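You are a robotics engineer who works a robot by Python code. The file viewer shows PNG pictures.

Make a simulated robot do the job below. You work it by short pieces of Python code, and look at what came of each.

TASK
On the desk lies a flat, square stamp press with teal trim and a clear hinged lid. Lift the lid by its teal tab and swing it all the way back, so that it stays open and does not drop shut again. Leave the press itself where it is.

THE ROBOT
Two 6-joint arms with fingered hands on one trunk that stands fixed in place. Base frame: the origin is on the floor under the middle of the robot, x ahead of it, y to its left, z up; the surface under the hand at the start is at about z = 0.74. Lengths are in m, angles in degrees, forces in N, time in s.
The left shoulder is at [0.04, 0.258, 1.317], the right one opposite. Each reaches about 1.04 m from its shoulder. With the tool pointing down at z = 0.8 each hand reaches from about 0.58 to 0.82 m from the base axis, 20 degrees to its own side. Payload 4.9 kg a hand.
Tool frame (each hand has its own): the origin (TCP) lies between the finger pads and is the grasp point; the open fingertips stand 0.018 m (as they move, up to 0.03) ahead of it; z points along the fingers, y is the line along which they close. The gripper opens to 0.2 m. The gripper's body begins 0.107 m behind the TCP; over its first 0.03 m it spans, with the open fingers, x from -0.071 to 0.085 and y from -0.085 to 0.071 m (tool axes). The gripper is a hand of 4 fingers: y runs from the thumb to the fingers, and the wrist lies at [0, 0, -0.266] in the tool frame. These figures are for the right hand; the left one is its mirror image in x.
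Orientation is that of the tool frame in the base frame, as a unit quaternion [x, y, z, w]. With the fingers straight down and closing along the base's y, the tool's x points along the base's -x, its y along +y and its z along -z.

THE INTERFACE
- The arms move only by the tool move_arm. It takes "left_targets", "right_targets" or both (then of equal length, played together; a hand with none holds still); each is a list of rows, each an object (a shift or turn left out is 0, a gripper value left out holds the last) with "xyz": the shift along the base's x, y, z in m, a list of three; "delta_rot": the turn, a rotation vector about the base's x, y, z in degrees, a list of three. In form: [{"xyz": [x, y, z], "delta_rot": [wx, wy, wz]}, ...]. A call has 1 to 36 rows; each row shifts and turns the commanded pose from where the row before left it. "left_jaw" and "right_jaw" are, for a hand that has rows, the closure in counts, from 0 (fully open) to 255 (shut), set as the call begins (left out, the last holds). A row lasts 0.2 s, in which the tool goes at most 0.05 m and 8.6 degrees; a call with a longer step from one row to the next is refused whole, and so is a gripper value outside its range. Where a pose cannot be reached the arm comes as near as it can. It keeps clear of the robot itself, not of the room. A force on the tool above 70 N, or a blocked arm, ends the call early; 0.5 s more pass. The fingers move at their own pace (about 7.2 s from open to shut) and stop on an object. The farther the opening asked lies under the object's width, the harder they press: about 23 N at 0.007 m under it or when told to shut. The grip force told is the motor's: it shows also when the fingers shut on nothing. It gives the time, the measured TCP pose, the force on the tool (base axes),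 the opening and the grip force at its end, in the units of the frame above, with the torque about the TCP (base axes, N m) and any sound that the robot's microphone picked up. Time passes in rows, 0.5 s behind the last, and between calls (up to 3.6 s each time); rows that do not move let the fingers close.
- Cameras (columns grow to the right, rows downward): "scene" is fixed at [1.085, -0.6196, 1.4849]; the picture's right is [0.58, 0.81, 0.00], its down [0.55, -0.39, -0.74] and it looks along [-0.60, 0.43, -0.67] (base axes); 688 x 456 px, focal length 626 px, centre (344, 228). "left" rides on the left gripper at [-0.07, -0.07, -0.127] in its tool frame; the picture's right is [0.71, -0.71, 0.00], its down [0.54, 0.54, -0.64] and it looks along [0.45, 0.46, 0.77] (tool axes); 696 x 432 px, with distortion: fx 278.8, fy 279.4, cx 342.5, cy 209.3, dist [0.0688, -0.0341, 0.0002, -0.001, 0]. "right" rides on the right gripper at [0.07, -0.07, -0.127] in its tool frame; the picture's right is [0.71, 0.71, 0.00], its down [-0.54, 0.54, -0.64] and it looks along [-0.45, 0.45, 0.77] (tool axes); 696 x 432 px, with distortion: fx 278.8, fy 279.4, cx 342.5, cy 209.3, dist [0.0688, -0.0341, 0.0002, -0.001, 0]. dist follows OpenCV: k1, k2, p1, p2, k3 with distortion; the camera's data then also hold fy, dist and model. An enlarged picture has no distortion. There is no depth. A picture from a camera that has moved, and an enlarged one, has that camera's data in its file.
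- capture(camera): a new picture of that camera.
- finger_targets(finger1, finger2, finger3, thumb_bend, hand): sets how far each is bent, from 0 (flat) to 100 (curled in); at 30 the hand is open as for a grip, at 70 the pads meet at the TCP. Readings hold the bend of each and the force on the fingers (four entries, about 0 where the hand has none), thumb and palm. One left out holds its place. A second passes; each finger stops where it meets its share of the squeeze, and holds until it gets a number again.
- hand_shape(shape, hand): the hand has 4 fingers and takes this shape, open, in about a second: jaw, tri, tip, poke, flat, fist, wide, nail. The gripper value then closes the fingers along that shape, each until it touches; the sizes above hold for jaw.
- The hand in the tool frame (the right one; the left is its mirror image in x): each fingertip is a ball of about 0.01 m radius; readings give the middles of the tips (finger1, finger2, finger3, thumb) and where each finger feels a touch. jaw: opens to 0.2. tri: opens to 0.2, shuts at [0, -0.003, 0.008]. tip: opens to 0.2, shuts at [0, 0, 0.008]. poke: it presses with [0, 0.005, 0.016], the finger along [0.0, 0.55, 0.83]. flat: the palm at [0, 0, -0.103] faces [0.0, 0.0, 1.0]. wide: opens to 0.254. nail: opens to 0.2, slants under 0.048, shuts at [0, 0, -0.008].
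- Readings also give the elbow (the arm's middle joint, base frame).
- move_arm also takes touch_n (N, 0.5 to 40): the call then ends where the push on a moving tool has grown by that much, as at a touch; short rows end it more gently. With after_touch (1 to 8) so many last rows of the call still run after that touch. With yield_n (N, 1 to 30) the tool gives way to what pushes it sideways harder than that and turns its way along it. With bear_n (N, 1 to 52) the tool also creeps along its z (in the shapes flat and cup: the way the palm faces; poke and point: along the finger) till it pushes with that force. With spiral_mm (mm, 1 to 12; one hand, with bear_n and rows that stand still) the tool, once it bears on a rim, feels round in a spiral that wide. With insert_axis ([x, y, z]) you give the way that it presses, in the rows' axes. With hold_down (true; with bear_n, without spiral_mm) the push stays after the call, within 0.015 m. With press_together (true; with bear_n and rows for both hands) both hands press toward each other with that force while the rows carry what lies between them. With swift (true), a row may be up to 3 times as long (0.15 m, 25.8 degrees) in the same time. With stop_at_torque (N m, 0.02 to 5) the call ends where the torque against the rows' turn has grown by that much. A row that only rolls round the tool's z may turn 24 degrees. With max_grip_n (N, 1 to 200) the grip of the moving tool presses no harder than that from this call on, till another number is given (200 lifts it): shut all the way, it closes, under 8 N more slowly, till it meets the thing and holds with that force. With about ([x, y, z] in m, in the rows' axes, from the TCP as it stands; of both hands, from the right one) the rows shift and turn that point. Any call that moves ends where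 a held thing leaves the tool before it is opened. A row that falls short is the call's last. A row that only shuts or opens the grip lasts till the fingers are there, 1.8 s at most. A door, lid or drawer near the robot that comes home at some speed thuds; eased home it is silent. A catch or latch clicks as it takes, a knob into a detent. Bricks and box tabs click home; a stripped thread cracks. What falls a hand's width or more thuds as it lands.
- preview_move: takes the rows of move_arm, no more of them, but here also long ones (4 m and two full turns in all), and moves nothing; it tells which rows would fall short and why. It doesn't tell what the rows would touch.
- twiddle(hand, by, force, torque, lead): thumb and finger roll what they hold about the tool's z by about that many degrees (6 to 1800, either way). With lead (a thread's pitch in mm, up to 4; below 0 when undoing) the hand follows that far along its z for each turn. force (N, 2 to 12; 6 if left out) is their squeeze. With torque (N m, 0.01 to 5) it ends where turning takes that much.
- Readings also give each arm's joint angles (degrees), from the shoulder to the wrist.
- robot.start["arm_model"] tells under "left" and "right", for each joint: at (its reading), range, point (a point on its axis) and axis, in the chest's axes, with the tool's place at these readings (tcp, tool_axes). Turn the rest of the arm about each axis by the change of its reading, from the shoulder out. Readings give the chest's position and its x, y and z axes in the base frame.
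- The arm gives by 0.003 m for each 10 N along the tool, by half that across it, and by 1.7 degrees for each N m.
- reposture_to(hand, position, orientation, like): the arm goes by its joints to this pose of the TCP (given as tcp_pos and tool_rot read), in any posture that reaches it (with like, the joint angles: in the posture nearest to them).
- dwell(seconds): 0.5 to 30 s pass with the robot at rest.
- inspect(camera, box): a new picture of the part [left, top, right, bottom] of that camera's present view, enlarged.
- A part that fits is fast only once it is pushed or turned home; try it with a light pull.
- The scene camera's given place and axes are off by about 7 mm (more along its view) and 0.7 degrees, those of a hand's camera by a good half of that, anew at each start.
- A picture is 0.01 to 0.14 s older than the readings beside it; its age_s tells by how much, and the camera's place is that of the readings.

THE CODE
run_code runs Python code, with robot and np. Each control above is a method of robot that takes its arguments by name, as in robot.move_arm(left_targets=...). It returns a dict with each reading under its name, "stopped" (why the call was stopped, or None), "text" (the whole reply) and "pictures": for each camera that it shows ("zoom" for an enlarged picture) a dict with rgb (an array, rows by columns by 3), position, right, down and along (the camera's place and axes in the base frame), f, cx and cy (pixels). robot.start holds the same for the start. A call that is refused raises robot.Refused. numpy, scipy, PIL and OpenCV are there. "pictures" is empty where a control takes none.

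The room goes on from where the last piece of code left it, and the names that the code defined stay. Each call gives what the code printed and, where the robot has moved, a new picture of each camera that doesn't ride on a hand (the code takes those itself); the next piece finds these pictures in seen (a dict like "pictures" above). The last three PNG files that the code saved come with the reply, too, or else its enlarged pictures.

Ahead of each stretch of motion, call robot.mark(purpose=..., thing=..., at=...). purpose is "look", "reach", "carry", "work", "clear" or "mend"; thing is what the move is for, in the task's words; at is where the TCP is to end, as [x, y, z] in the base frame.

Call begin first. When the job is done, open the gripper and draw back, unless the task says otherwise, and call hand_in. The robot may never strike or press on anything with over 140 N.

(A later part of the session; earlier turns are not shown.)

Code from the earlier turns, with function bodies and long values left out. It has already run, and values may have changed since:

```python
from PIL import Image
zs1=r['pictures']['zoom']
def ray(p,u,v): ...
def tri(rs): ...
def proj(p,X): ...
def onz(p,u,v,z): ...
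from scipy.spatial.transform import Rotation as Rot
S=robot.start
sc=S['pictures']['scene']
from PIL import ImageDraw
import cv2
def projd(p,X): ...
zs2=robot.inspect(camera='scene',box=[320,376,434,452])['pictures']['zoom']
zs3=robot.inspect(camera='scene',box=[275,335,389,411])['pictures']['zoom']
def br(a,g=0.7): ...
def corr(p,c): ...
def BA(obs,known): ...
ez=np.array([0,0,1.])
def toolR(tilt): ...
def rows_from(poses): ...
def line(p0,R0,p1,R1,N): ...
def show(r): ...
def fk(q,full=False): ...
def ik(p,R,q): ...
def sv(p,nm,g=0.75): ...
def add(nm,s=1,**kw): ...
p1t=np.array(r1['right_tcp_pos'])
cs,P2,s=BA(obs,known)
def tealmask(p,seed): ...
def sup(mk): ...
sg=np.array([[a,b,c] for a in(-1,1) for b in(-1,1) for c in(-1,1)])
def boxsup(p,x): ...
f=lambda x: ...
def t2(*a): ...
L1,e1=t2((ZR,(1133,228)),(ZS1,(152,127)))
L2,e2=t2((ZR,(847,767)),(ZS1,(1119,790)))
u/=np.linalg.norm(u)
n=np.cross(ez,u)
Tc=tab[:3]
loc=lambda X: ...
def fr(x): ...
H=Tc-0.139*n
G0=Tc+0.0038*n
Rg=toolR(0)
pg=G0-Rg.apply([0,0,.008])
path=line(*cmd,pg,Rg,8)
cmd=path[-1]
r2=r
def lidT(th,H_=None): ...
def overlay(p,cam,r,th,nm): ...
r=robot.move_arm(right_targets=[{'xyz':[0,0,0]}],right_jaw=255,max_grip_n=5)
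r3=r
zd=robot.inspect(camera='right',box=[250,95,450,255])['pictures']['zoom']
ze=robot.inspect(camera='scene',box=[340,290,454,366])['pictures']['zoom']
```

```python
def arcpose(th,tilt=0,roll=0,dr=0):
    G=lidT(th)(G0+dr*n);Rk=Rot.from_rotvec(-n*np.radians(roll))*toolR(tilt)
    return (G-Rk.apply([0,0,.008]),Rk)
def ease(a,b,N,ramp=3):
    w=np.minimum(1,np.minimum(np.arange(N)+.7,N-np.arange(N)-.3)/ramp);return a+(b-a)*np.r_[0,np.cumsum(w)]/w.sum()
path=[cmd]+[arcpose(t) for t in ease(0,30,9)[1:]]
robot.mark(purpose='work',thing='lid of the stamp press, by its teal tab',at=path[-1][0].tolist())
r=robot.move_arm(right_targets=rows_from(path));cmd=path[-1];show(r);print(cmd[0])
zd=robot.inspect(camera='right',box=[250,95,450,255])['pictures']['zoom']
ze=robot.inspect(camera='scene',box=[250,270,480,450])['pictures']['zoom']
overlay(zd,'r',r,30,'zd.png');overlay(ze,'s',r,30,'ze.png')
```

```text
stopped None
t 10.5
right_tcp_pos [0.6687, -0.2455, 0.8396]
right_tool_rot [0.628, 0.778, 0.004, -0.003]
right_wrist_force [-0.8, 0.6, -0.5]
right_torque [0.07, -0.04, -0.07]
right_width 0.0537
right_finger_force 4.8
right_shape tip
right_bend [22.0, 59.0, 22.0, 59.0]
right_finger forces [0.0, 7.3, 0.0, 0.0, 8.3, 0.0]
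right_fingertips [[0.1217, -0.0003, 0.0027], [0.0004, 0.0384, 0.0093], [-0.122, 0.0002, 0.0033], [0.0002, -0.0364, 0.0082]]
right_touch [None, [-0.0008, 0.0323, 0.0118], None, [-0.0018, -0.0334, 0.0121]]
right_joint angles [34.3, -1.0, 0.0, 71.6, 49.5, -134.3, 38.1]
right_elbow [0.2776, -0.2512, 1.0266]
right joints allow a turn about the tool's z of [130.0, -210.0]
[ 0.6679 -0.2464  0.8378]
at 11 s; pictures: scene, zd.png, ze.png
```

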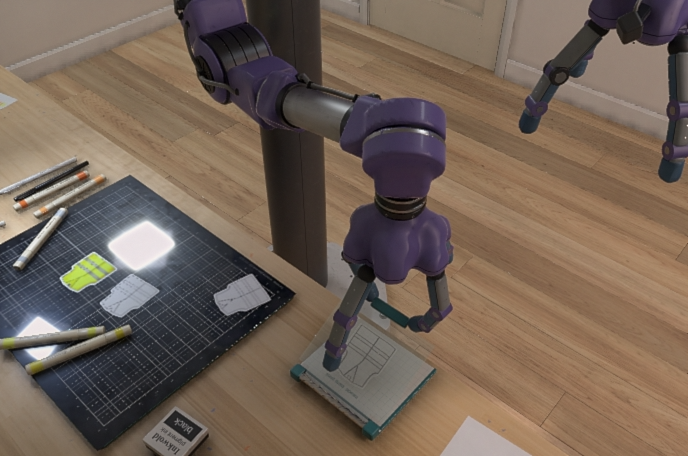

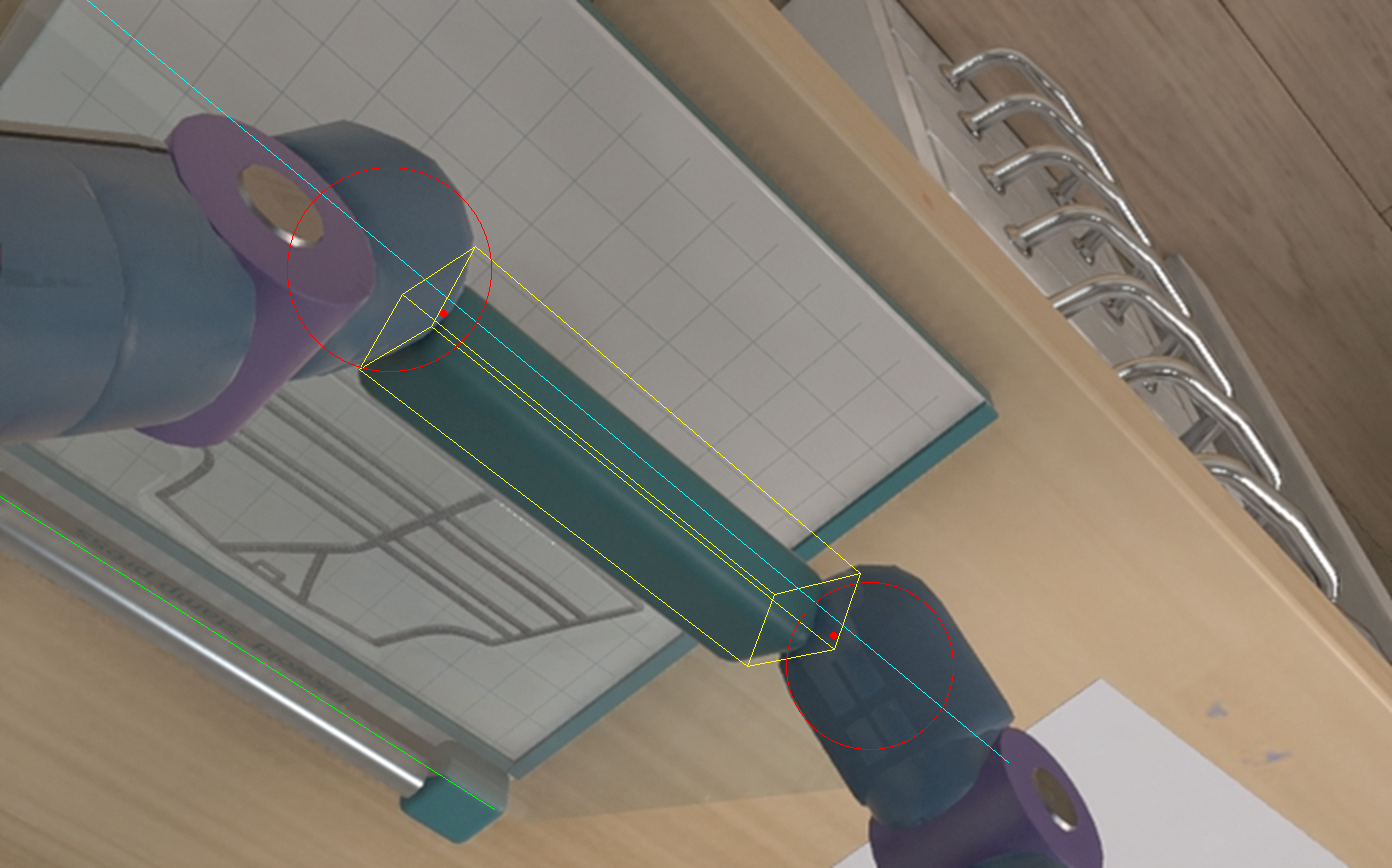

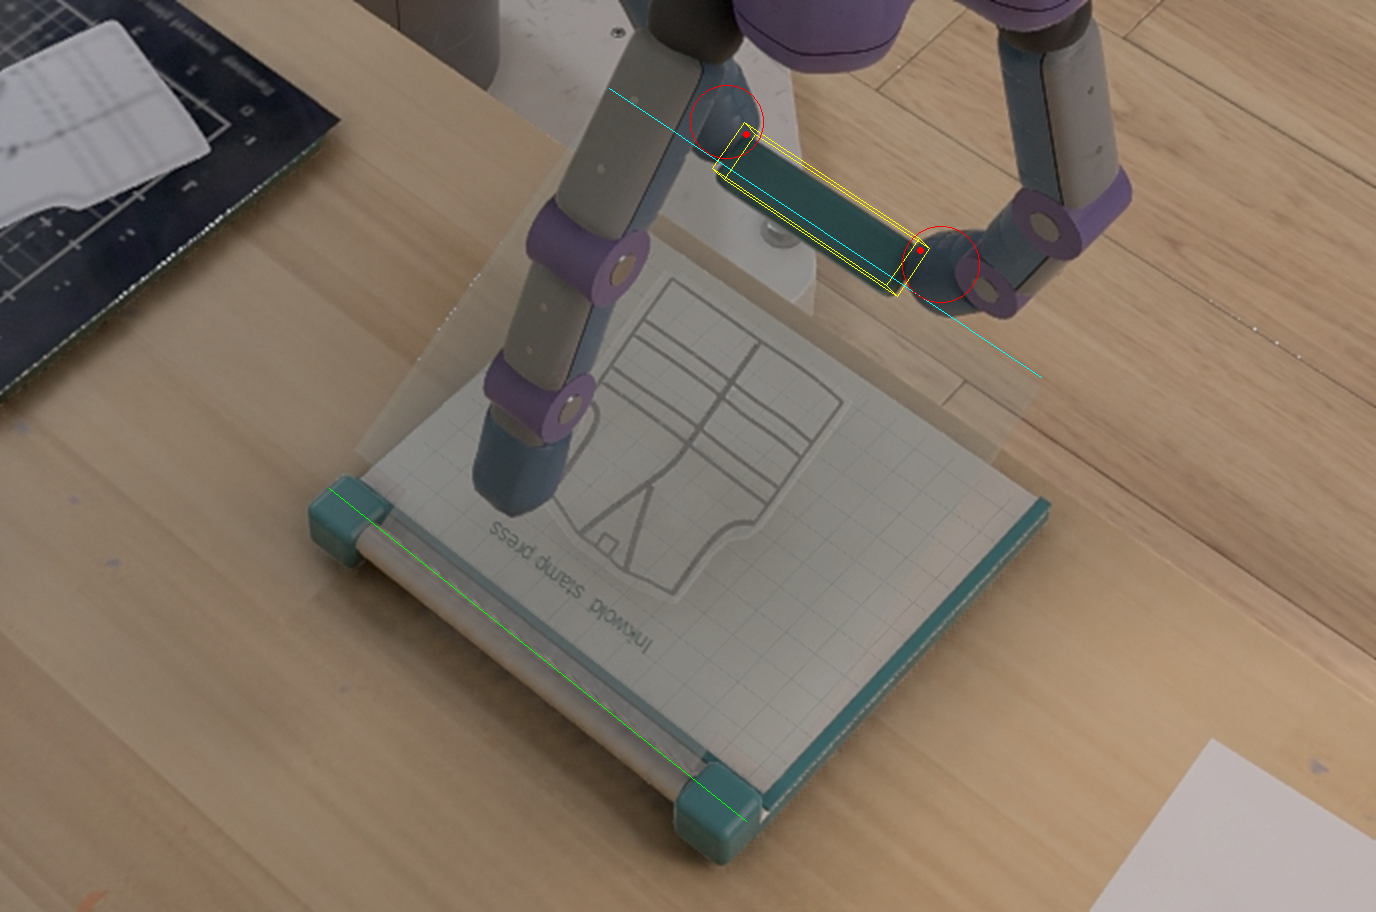

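```python
rr=robot.inspect(camera='right',box=[285,125,401,235]);show(rr);zd=rr['pictures']['zoom']
c=proj(corr(sc,cs['s']),lidT(30)(Tc)).astype(int)
ze=robot.inspect(camera='scene',box=[int(c[0]-57),int(c[1]-38),int(c[0]+57),int(c[1]+38)])['pictures']['zoom']
rq=rr if 'right_tcp_pos' in rr else r
overlay(zd,'r',rq,30,'zd.png');overlay(ze,'s',rq,30,'ze.png')
```

```text
stopped None
at 11 s; pictures: zd.png, ze.png
```

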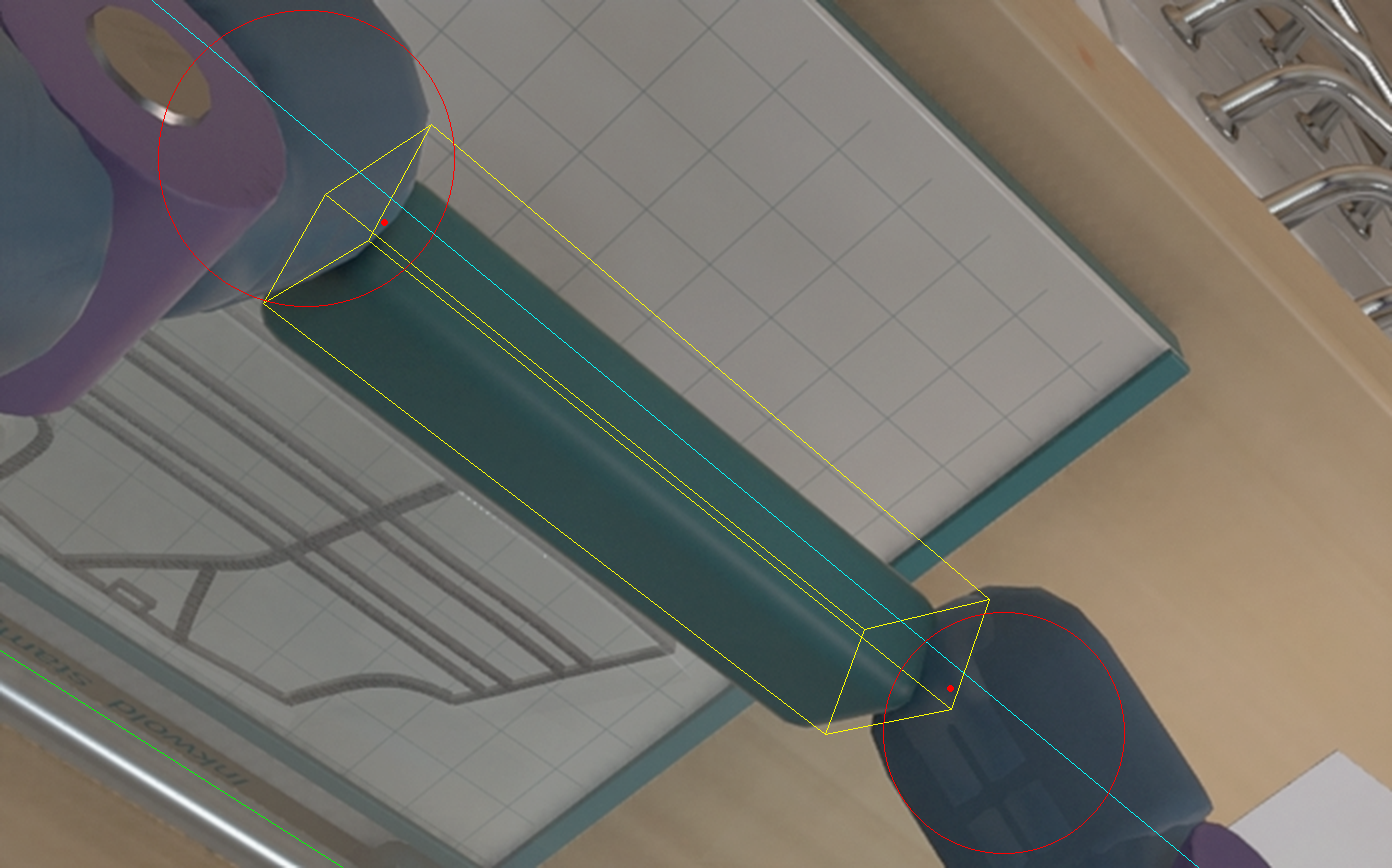

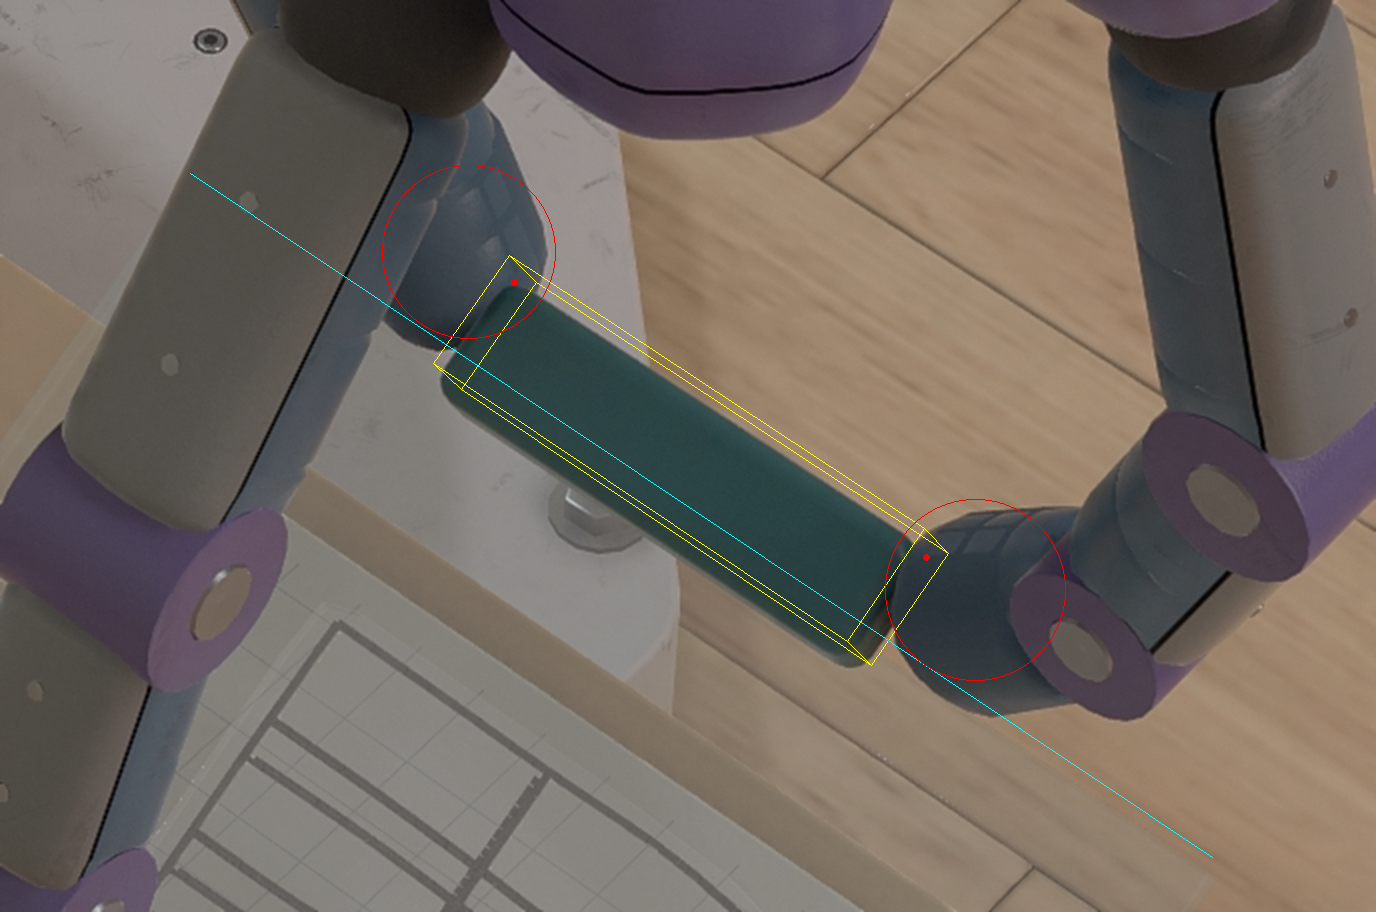

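```python
def basecheck(save=True):
    out={};ims=[]
    for nm,ref,box,win in [('blk2',zs2,[320,376,434,452],(250,285,375,385)),('blk1',zs3,[275,335,389,411],(90,175,165,280)),('front',zs1,[345,300,459,376],(510,395,565,450))]:
        q=robot.inspect(camera='scene',box=box)['pictures']['zoom']
        g=lambda a:cv2.GaussianBlur((a[...,1].astype(np.float32)+1)/(a[...,0]+a[...,1].astype(np.float32)+2),(0,0),1)
        t=g(ref['rgb'])[win[1]:win[3],win[0]:win[2]];I=cv2.copyMakeBorder(g(q['rgb']),60,60,60,60,cv2.BORDER_REPLICATE)[win[1]:win[3]+120,win[0]:win[2]+120]
        M=cv2.matchTemplate(I,t,cv2.TM_CCOEFF_NORMED);_,mx,_,lc=cv2.minMaxLoc(M);d=np.array(lc)-60
        c=np.array([(win[0]+win[2])/2,(win[1]+win[3])/2]);Q=corr(q,cs['s']);dX=onz(Q,*(c+d),.75)-onz(Q,*c,.75)
        print(nm,d,round(mx,2),'mm u,n',round(dX@u*1000,1),round(dX@n*1000,1));ims.append(np.hstack([ref['rgb'],q['rgb']]))
    if save:Image.fromarray(br(np.vstack(ims))).save('base.png')
basecheck()
```

```text
blk2 [-3 13] 1.0 mm u,n 1.5 -2.7
blk1 [-6 13] 1.0 mm u,n 1.5 -3.4
front [-5  8] 0.84 mm u,n 0.4 -2.6
at 11 s; pictures: base.png
```

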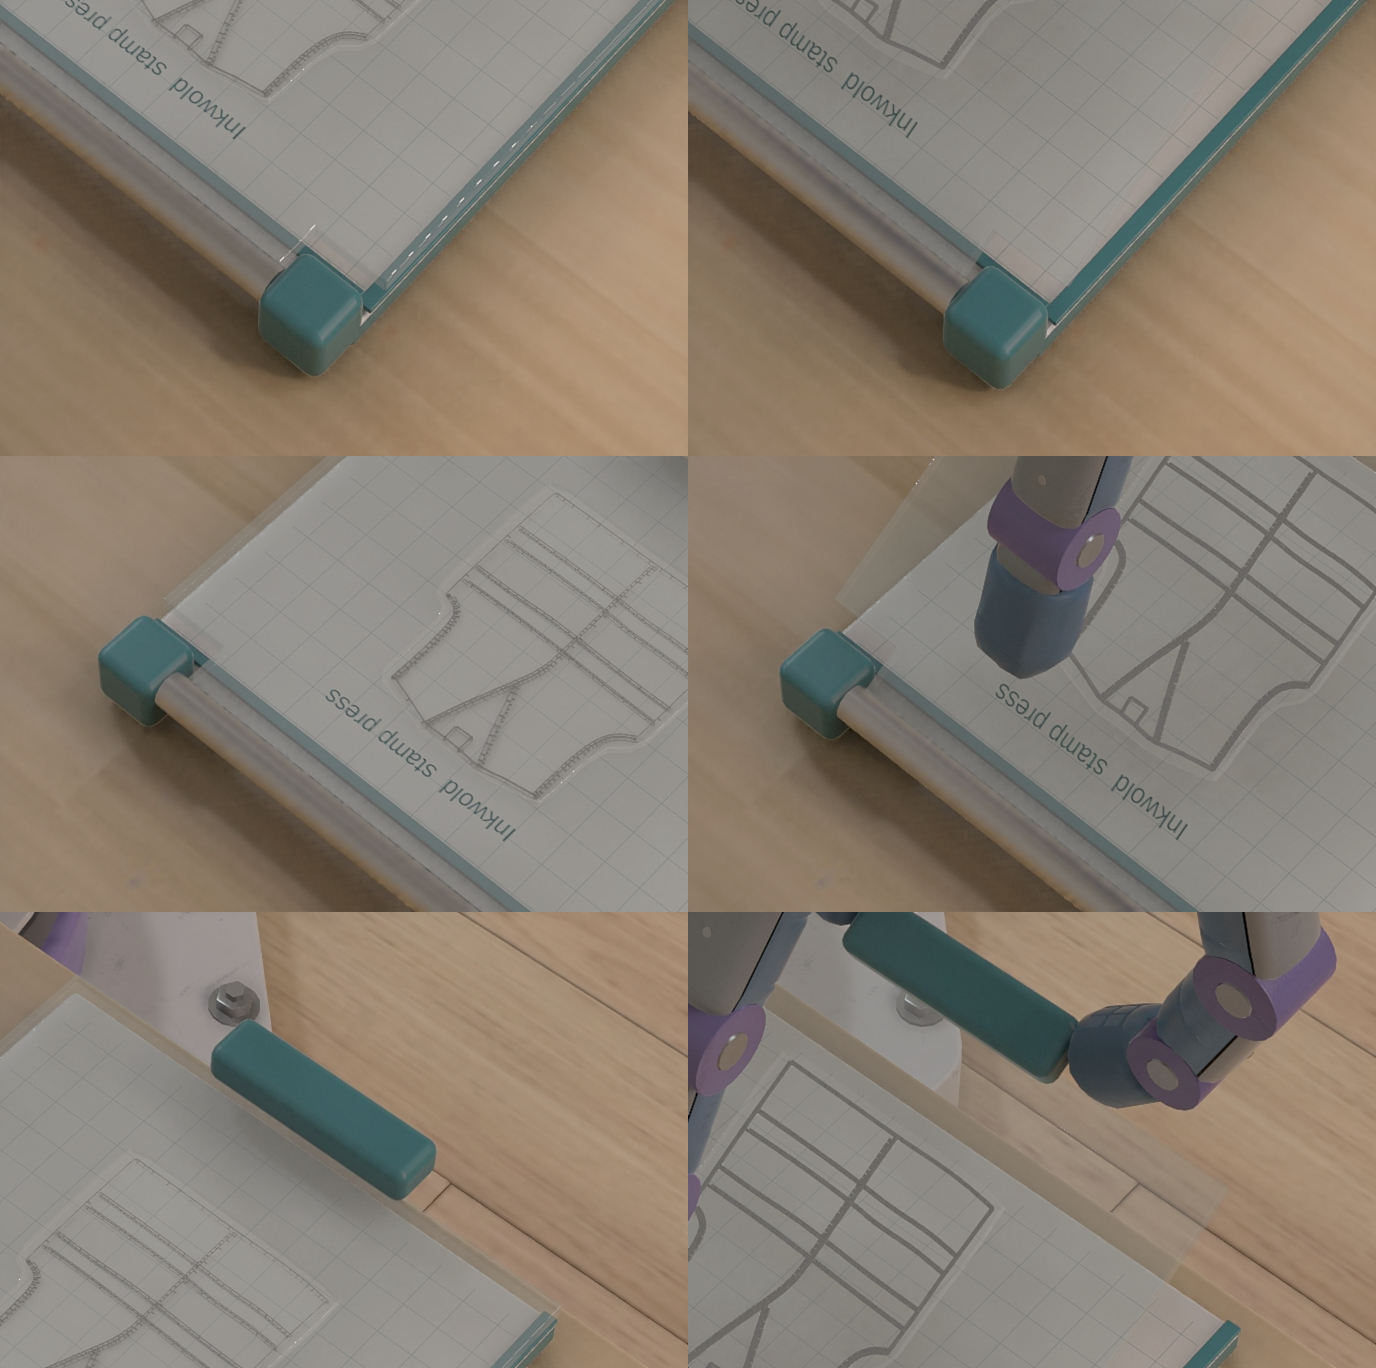

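```python
Hn=H-0.003*n+0.0013*u
def swing(a,N,tilt=(0,0),roll=(0,0),dr=0,ramp=3):
    G=cmd[0]+cmd[1].apply([0,0,.008]);v=G-Hn;vr=v-(v@u)*u;vr/=np.linalg.norm(vr);out=[cmd]
    for s_ in ease(0,1,N,ramp)[1:]:
        Rk=Rot.from_rotvec(-n*np.radians(roll[0]+(roll[1]-roll[0])*s_))*toolR(tilt[0]+(tilt[1]-tilt[0])*s_)
        out.append((Hn+Rot.from_rotvec(u*np.radians(a*s_)).apply(v+vr*dr*s_)-Rk.apply([0,0,.008]),Rk))
    return out
def lidT(th,H_=None):
    Rl=Rot.from_rotvec(u*np.radians(th));return lambda X:Hn+Rl.apply(X-H)
def look(r,th):
    global zd,ze
    zd=robot.inspect(camera='right',box=[250,95,450,255])['pictures']['zoom']
    c=proj(corr(sc,cs['s']),lidT(th)(Tc)).astype(int);c[1]=min(c[1],418)
    ze=robot.inspect(camera='scene',box=[int(c[0]-57),int(c[1]-38),int(c[0]+57),int(c[1]+38)])['pictures']['zoom']
    overlay(zd,'r',r,th,'zd.png');overlay(ze,'s',r,th,'ze.png');basecheck(False)
path=swing(33,10)
robot.mark(purpose='work',thing='lid of the stamp press, by its teal tab',at=path[-1][0].tolist())
r=robot.move_arm(right_targets=rows_from(path));cmd=path[-1];show(r);print(cmd[0]);look(r,63)
```

```text
stopped None
t 13.0
right_tcp_pos [0.6801, -0.3073, 0.8937]
right_tool_rot [0.627, 0.779, -0.001, -0.002]
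right_wrist_force [1.2, 1.6, 2.5]
right_torque [0.03, -0.02, 0.01]
right_width 0.0534
right_finger_force 5.3
right_shape tip
right_bend [22.0, 59.0, 23.0, 59.0]
right_finger forces [0.0, 7.0, 0.0, 0.1, 5.4, 0.0]
right_fingertips [[0.1217, -0.0003, 0.0027], [0.001, 0.0378, 0.009], [-0.1209, 0.0004, 0.0033], [0.0002, -0.0364, 0.0082]]
right_touch [None, [-0.0001, 0.0307, 0.0102], None, [0.0007, -0.0301, 0.0085]]
right_joint angles [38.7, 5.3, 0.0, 72.0, 61.6, -144.1, 43.0]
right_elbow [0.2964, -0.2933, 1.0482]
right joints allow a turn about the tool's z of [130.0, -210.0]
[ 0.6816 -0.3076  0.8917]
blk2 [-16  16] 1.0 mm u,n -0.1 -5.1
blk1 [-48  -2] 0.82 mm u,n -8.7 -7.1
front [-18  11] 0.84 mm u,n -1.3 -5.2
at 13 s; pictures: scene, zd.png, ze.png
```

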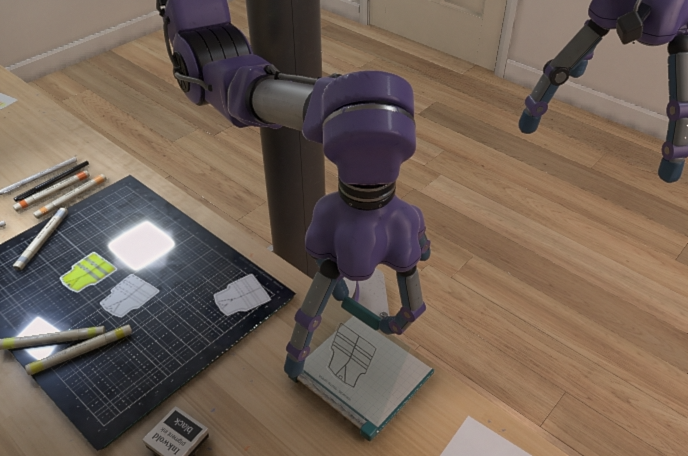

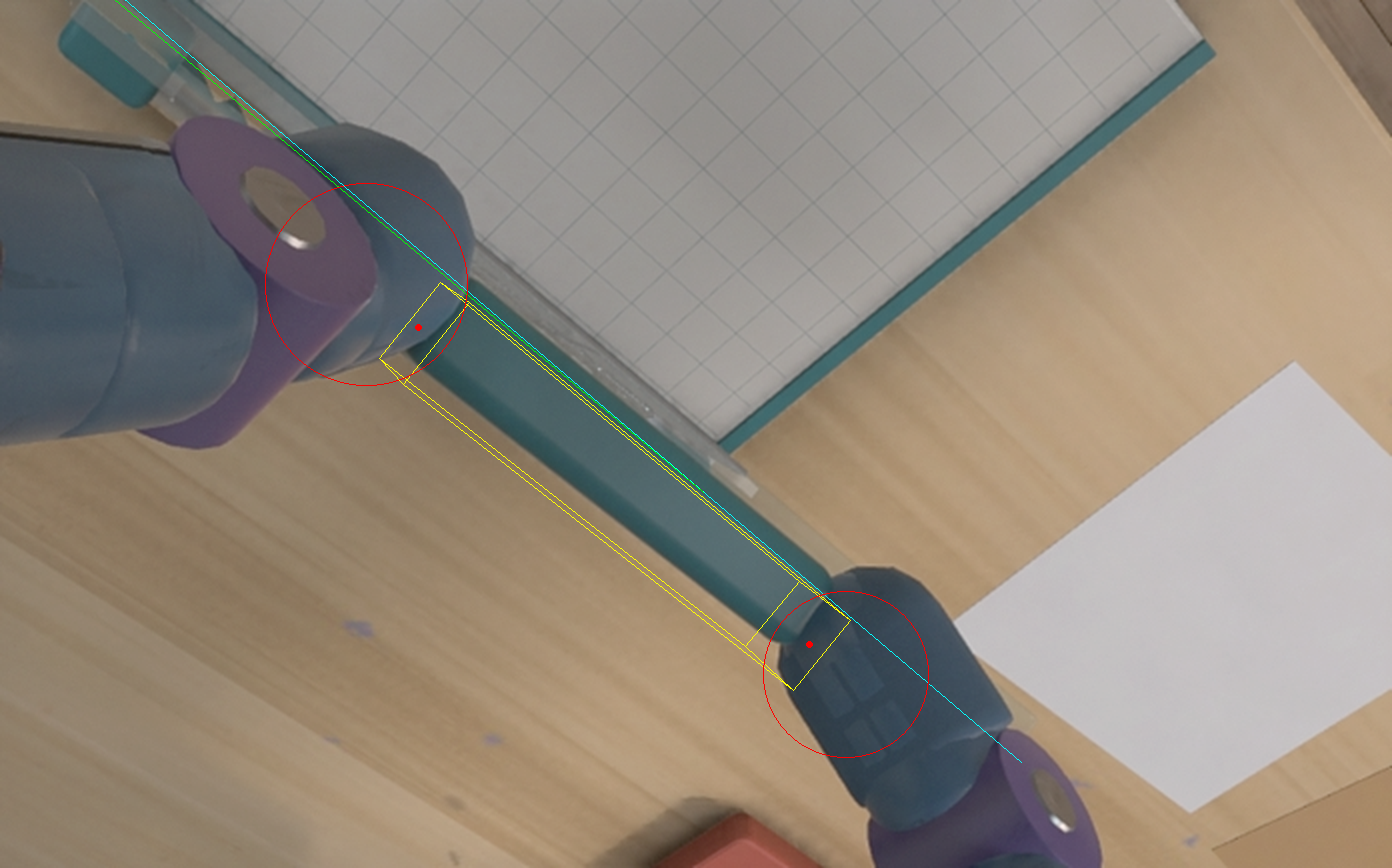

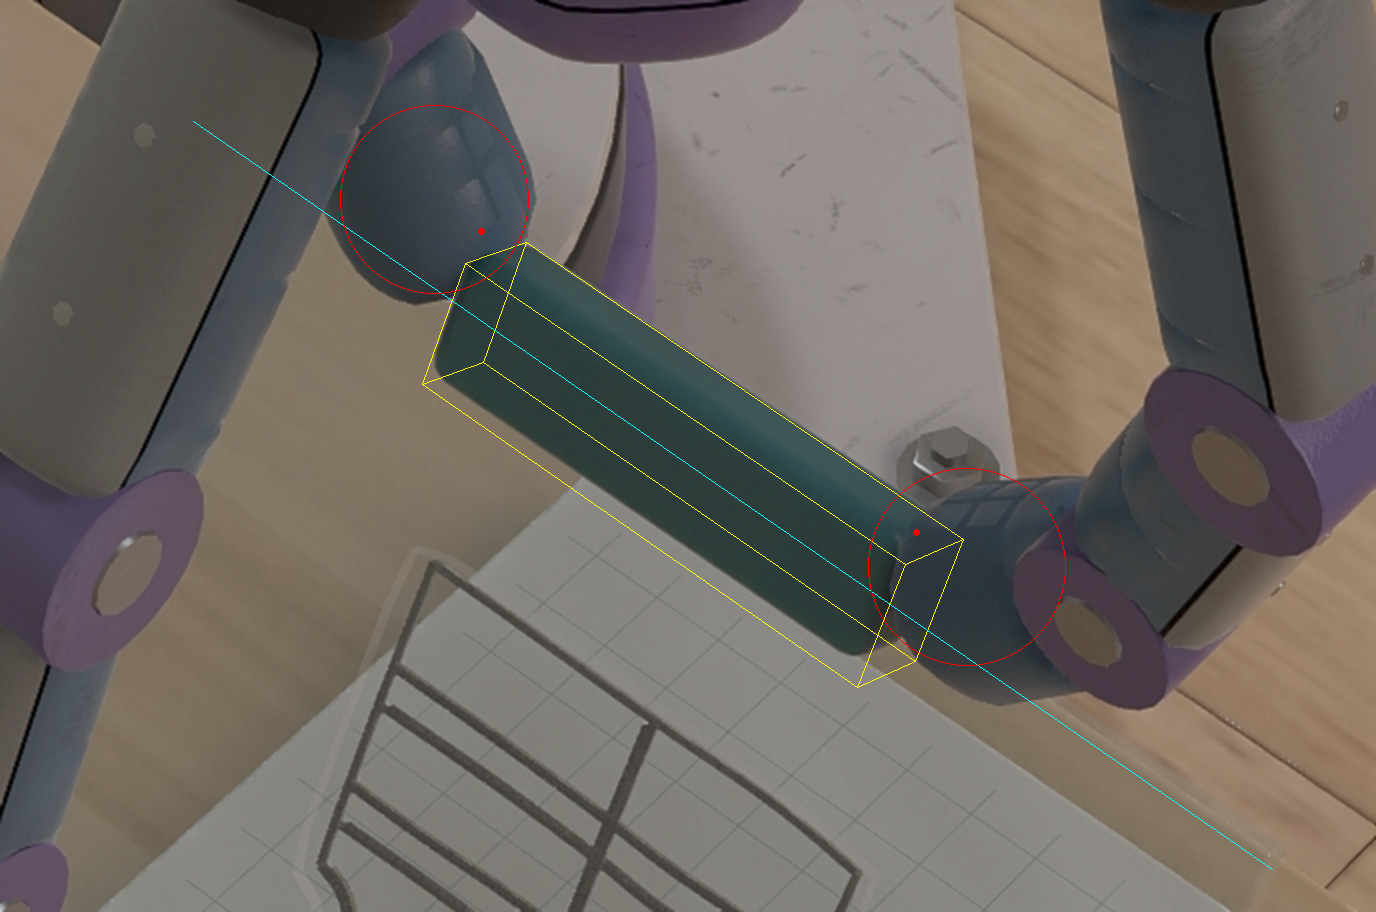

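```python
# hand camera in the tool frame, from the grasp picture
def camtool(p):
    q=dict(p);q['position']=np.array([.07,-.07,-.127]);Rt=Rot.from_quat(S['right_tool_rot']).inv()
    for k in('right','down','along'):q[k]=Rt.apply(pic0_right[k])
    q['position']=Rt.apply(pic0_right['position']-S['right_tcp_pos']);return corr(q,cs['r'])
ZT=camtool(zd)
def scz(l,t):
    q=dict(zs1);q['cx']=zs1['cx']+(345-l)*6;q['cy']=zs1['cy']+(300-t)*6;return corr(q,cs['s'])
def planeoff(q,uv,O,e1,e2,ax_):
    o,d=ray(q,uv[0]/2,uv[1]/2);w=np.cross(d,ax_);w/=np.linalg.norm(w);return np.array([w@e1,w@e2]),(o-O)@w
def relfit(th,tcp,hand,Q,disc,edges):
    # tab centre (n,z) relative to the tip centre
    A=[];b=[]
    L=[planeoff(ZT,uv,np.array([0,0,.008]),np.array([1,0,0]),np.array([0,0,-1]),np.array([0,1,0])) for uv in hand]
    A.append(np.mean([l[0] for l in L],0));b.append(np.mean([l[1] for l in L]))
    G=np.array(tcp)-[0,0,.008]
    w,c=planeoff(Q,disc,G,n,ez,u);off=c-w@np.array([-.012,.020])
    L=[planeoff(Q,uv,G,n,ez,u) for uv in edges]
    A.append(np.mean([l[0] for l in L],0));b.append(np.mean([l[1] for l in L])-off)
    x=np.linalg.solve(A,b);t=np.radians(th);xl=np.array([[np.cos(t),np.sin(t)],[-np.sin(t),np.cos(t)]])@x
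    print(th,'tip rel. tab centre (out,up) mm',-xl*1000,'hand offset',off*1000)
relfit(0,r3['right_tcp_pos'],[(640,425),(560,552)],scz(340,290),(1074,712),[(750,462),(670,577)])
c30=proj(corr(sc,cs['s']),H+Rot.from_rotvec(u*np.radians(30)).apply(Tc-H)).astype(int)
relfit(30,[0.6687,-0.2455,0.8396],[(640,429),(560,537)],scz(c30[0]-57,c30[1]-38),(1081,648),[(750,434),(670,547)])
relfit(62,r['right_tcp_pos'],[(640,413),(560,471)],corr(ze,cs['s']),(1089,636),[(750,388),(670,533)])
sv(zd,'zd.png');sv(ze,'ze.png')
```

```text
0 tip rel. tab centre (out,up) mm [4.7969 0.8327] hand offset 0.04557593633845941
30 tip rel. tab centre (out,up) mm [6.6657 0.2297] hand offset 0.5670337752241399
62 tip rel. tab centre (out,up) mm [7.2545 0.3414] hand offset -0.1220024227334837
at 13 s; pictures: zd.png, ze.png
```

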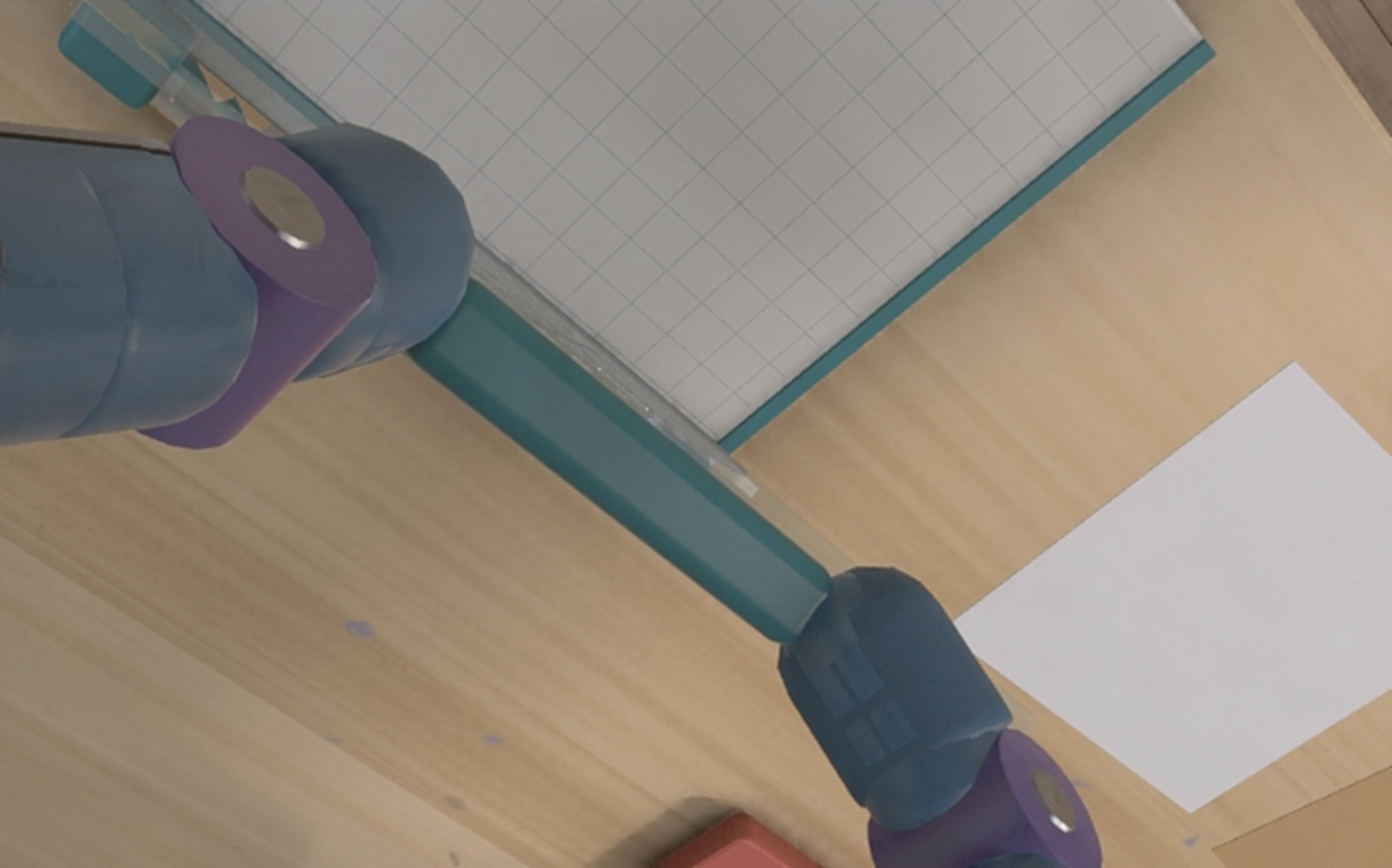

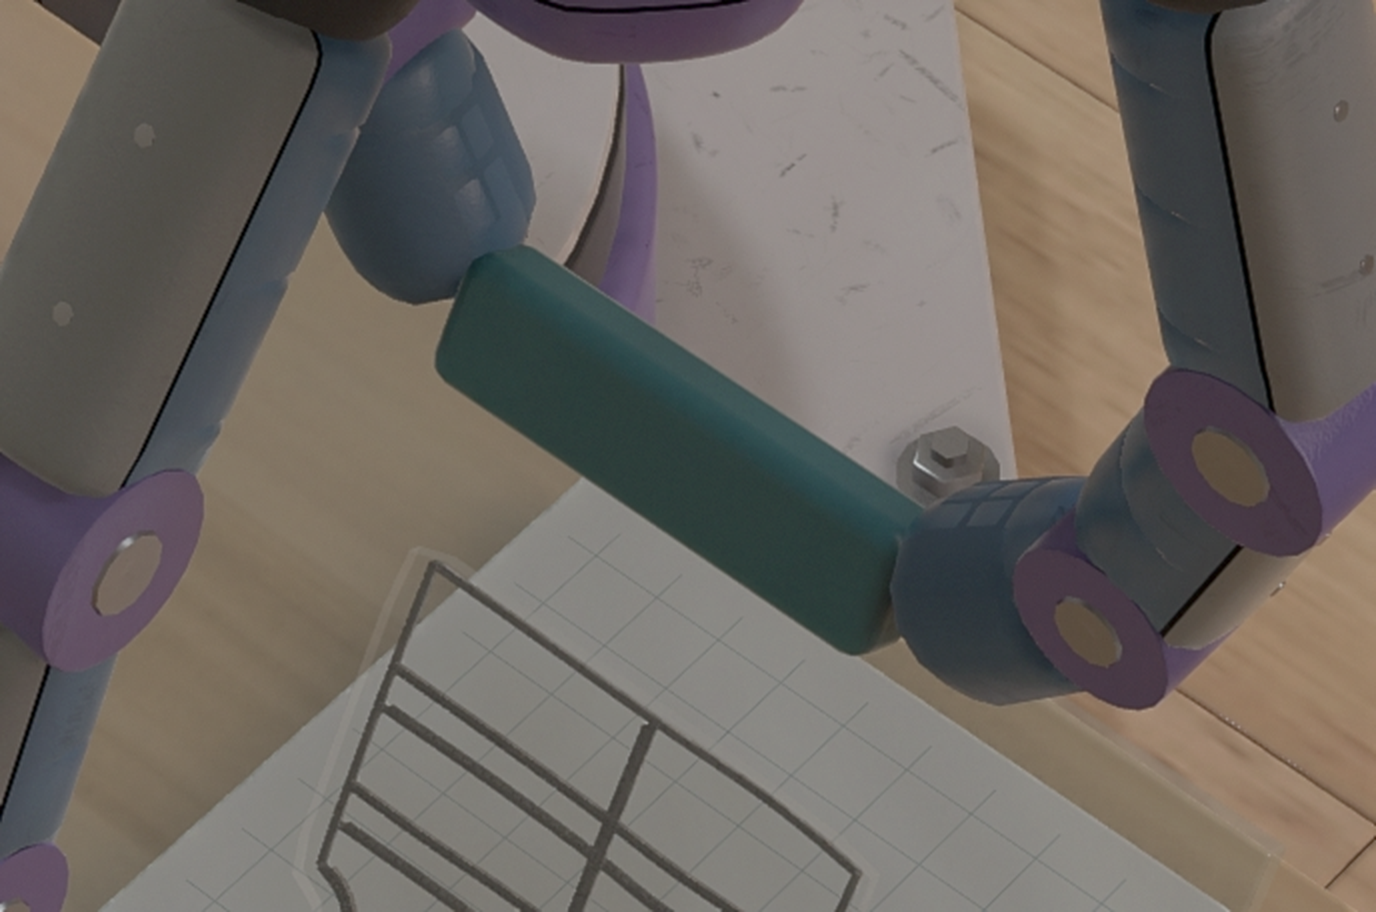

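```python
Hn=H-0.0051*n
path=swing(36,11)
robot.mark(purpose='work',thing='lid of the stamp press, by its teal tab',at=path[-1][0].tolist())
r=robot.move_arm(right_targets=rows_from(path));cmd=path[-1];show(r);print(cmd[0])
def ang(r):
    G=np.array(r['right_tcp_pos'])+Rot.from_quat(r['right_tool_rot']).apply([0,0,.008]);v=G-Hn
    return np.degrees(np.arctan2(v[2],v@n))%360-3.1,np.hypot(v[2],v@n)
print(ang(r));look(r,ang(r)[0])
```

```text
stopped None
t 15.7
right_tcp_pos [0.7025, -0.3969, 0.9062]
right_tool_rot [0.627, 0.779, -0.002, -0.002]
right_wrist_force [0.6, -0.3, 6.1]
right_torque [0.06, 0.18, 0.02]
right_width 0.0544
right_finger_force 5.0
right_shape tip
right_bend [22.0, 59.0, 23.0, 59.0]
right_finger forces [0.1, 6.1, 0.1, 0.0, 11.7, 0.1]
right_fingertips [[0.1217, -0.0003, 0.0027], [-0.0012, 0.0384, 0.0091], [-0.1209, 0.0004, 0.0033], [0.0002, -0.0364, 0.0082]]
right_touch [None, [-0.0013, 0.0313, 0.0089], None, [0.0035, -0.0345, 0.0143]]
right_joint angles [44.6, 13.7, 0.0, 62.5, 62.9, -138.2, 33.7]
right_elbow [0.3196, -0.3471, 1.0824]
right joints allow a turn about the tool's z of [140.0, -200.0]
[ 0.7011 -0.3952  0.9027]
(np.float64(98.37224079862096), np.float64(0.15020096587284804))
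blk2 [-15  21] 0.95 mm u,n 0.8 -5.9
blk1 [-20  22] 0.89 mm u,n 0.8 -7.3
front [-16  14] 0.84 mm u,n -0.5 -5.6
at 16 s; pictures: scene, zd.png, ze.png
```

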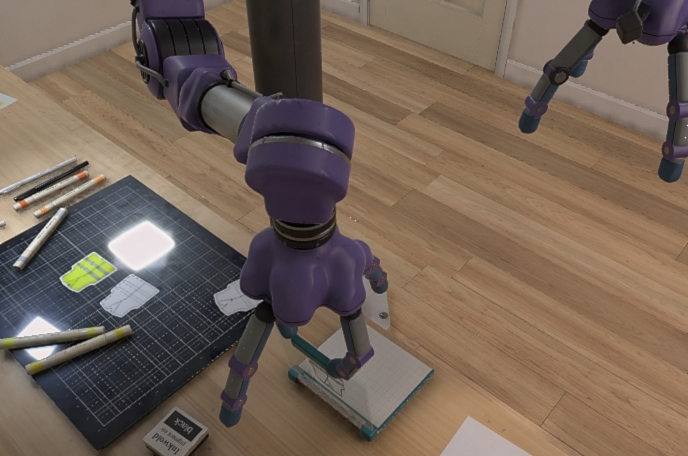

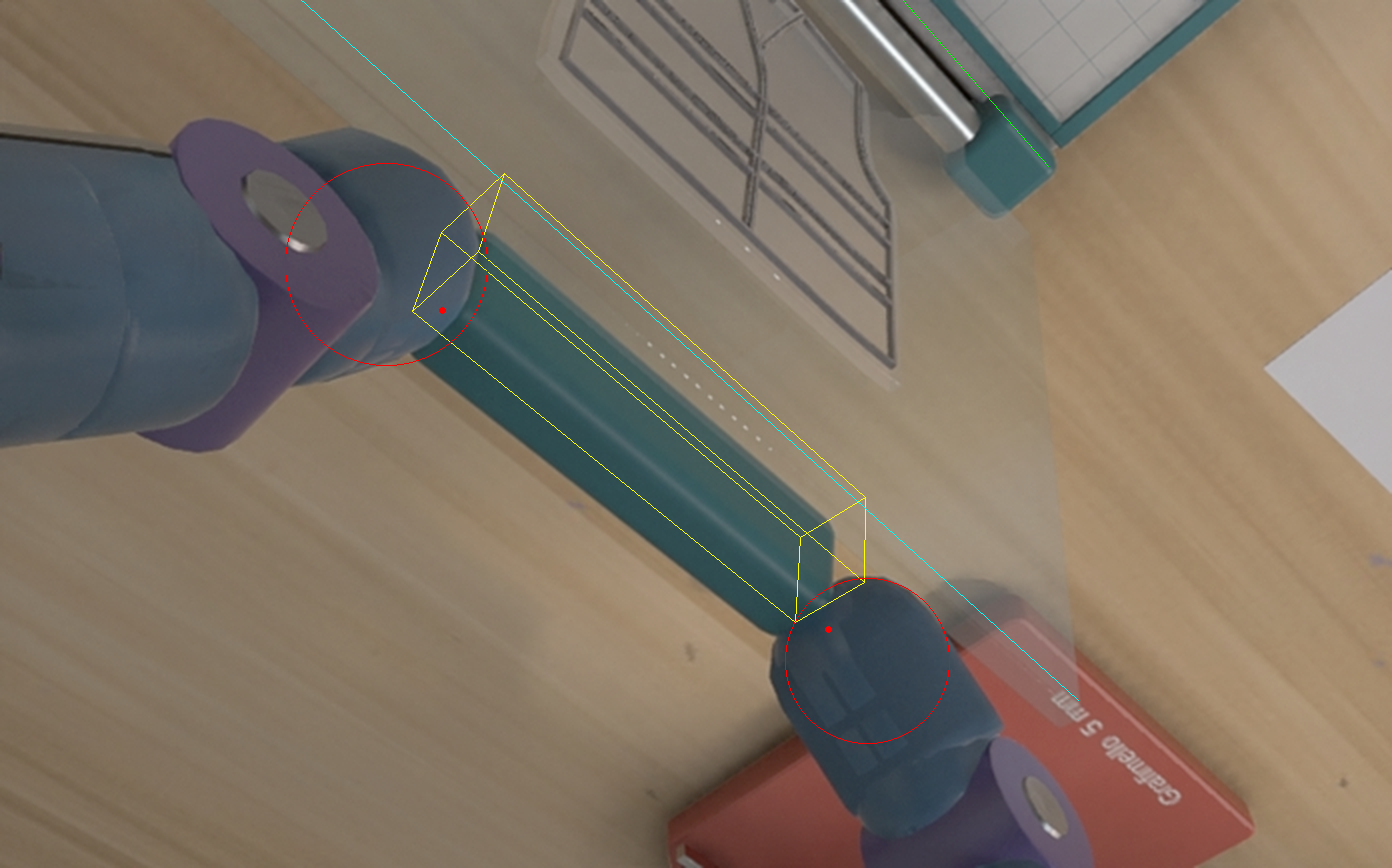

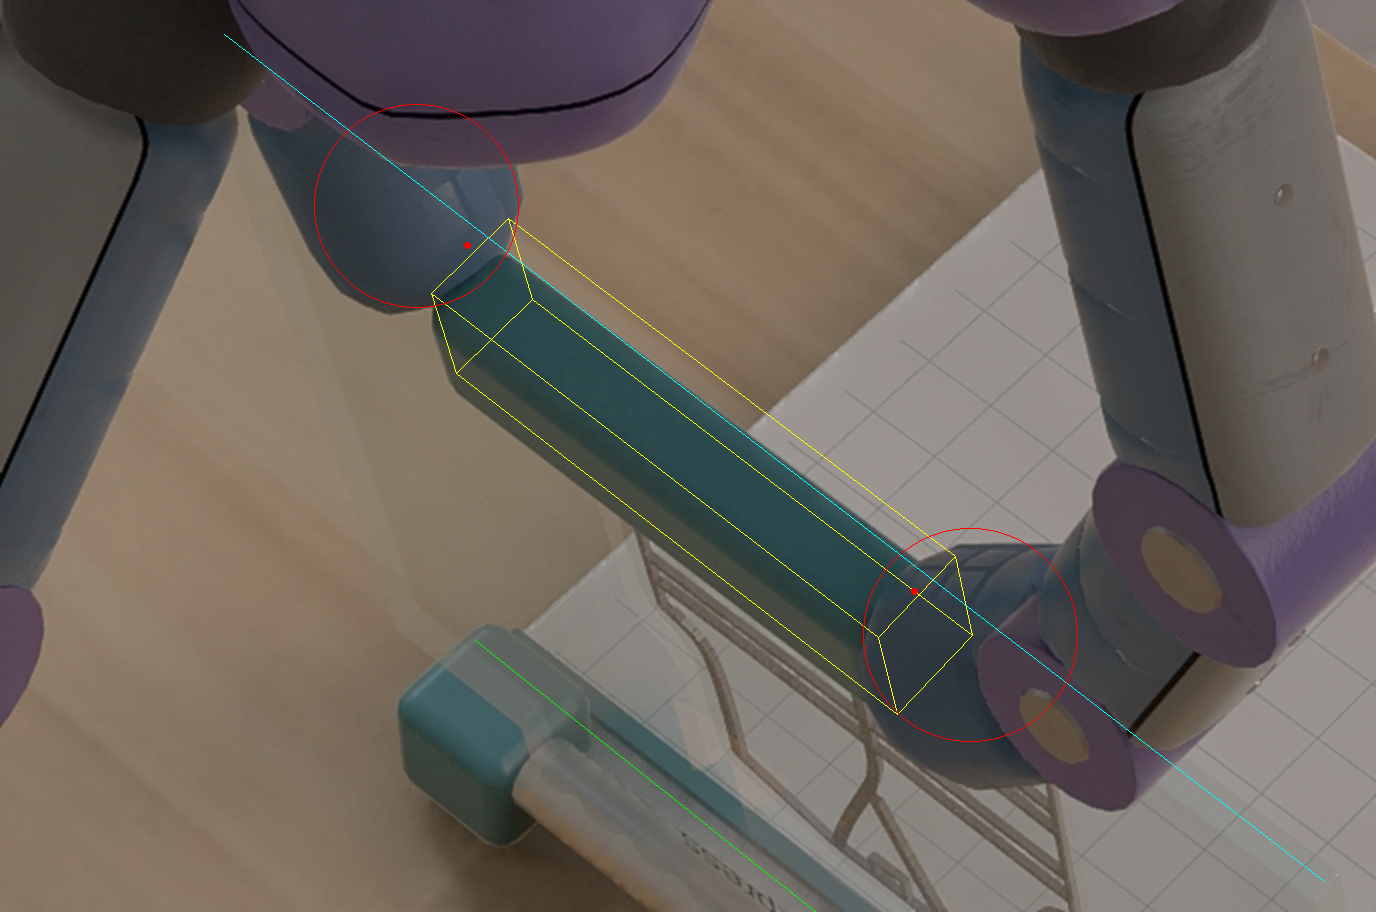

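```python
Hn=H-0.0063*n+0.0005*u
def swing2(a,N,dr=0,nrel=2,tilt=(0,0),roll=(0,0)):
    G=cmd[0]+cmd[1].apply([0,0,.008]);v=G-Hn;vr=v-(v@u)*u;vr/=np.linalg.norm(vr);out=[cmd]
    for i in range(1,N+1):
        s_=i/N;Rk=Rot.from_rotvec(-n*np.radians(roll[0]+(roll[1]-roll[0])*s_))*toolR(tilt[0]+(tilt[1]-tilt[0])*s_)
        out.append((Hn+Rot.from_rotvec(u*np.radians(a*s_)).apply(v+vr*dr*min(1,i/nrel))-Rk.apply([0,0,.008]),Rk))
    return out
path=swing2(20,11,dr=0.0011)
robot.mark(purpose='work',thing='lid of the stamp press, by its teal tab',at=path[-1][0].tolist())
r=robot.move_arm(right_targets=rows_from(path),touch_n=1.2);show(r);print(path[-1][0]);print(r['text'][:300])
if not r['stopped']:cmd=path[-1]
print(ang(r));look(r,ang(r)[0])
```

```text
stopped stopped in row 3 (right hand): the force on the tool changed by as much as was asked; the commanded pose now lies on the row's line, as far along as the tool got
t 16.8
right_tcp_pos [0.703, -0.4035, 0.9049]
right_tool_rot [0.627, 0.779, -0.001, -0.003]
right_wrist_force [1.0, -0.4, 0.6]
right_torque [0.01, 0.08, 0.0]
right_width 0.054
right_finger_force 5.5
right_shape tip
right_bend [22.0, 58.0, 23.0, 59.0]
right_finger forces [0.1, 5.2, 0.1, 0.0, 7.0, 0.0]
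right_fingertips [[0.1217, -0.0003, 0.0027], [-0.0012, 0.0384, 0.0091], [-0.1209, 0.0004, 0.0033], [0.0002, -0.0364, 0.0082]]
right_touch [None, [-0.0001, 0.0315, 0.009], None, [0.0021, -0.0312, 0.011]]
right_joint angles [45.0, 14.2, 0.0, 61.5, 62.6, -137.5, 32.8]
right_elbow [0.3176, -0.3513, 1.0861]
right joints allow a turn about the tool's z of [140.0, -200.0]
[ 0.7116 -0.4422  0.8859]
t: 16.8
left_tcp_pos: [0.7532, 0.0067, 1.0942]
left_tool_rot: [0.221, 0.975, 0.0, 0.0]
left_wrist_force: [-0.2, -0.7, 0.1]
left_torque: [-0.04, -0.01, 0.0]
left_width: 0.1997
left_finger_force: 0.1
left_shape: jaw
left_bend: [30.0, 30.0, 30.0, 30.0]
left_finger forces: [0.0, 0.0, 0.0, 0.0, 0.1, 0.0]
(np.float64(100.46474788998724), np.float64(0.1500867563174071))
blk2 [-18  22] 0.94 mm u,n 0.4 -6.5
blk1 [-21  22] 0.85 mm u,n 0.7 -7.5
front [-17  15] 0.84 mm u,n -0.5 -6.0
at 17 s; pictures: scene, zd.png, ze.png
```

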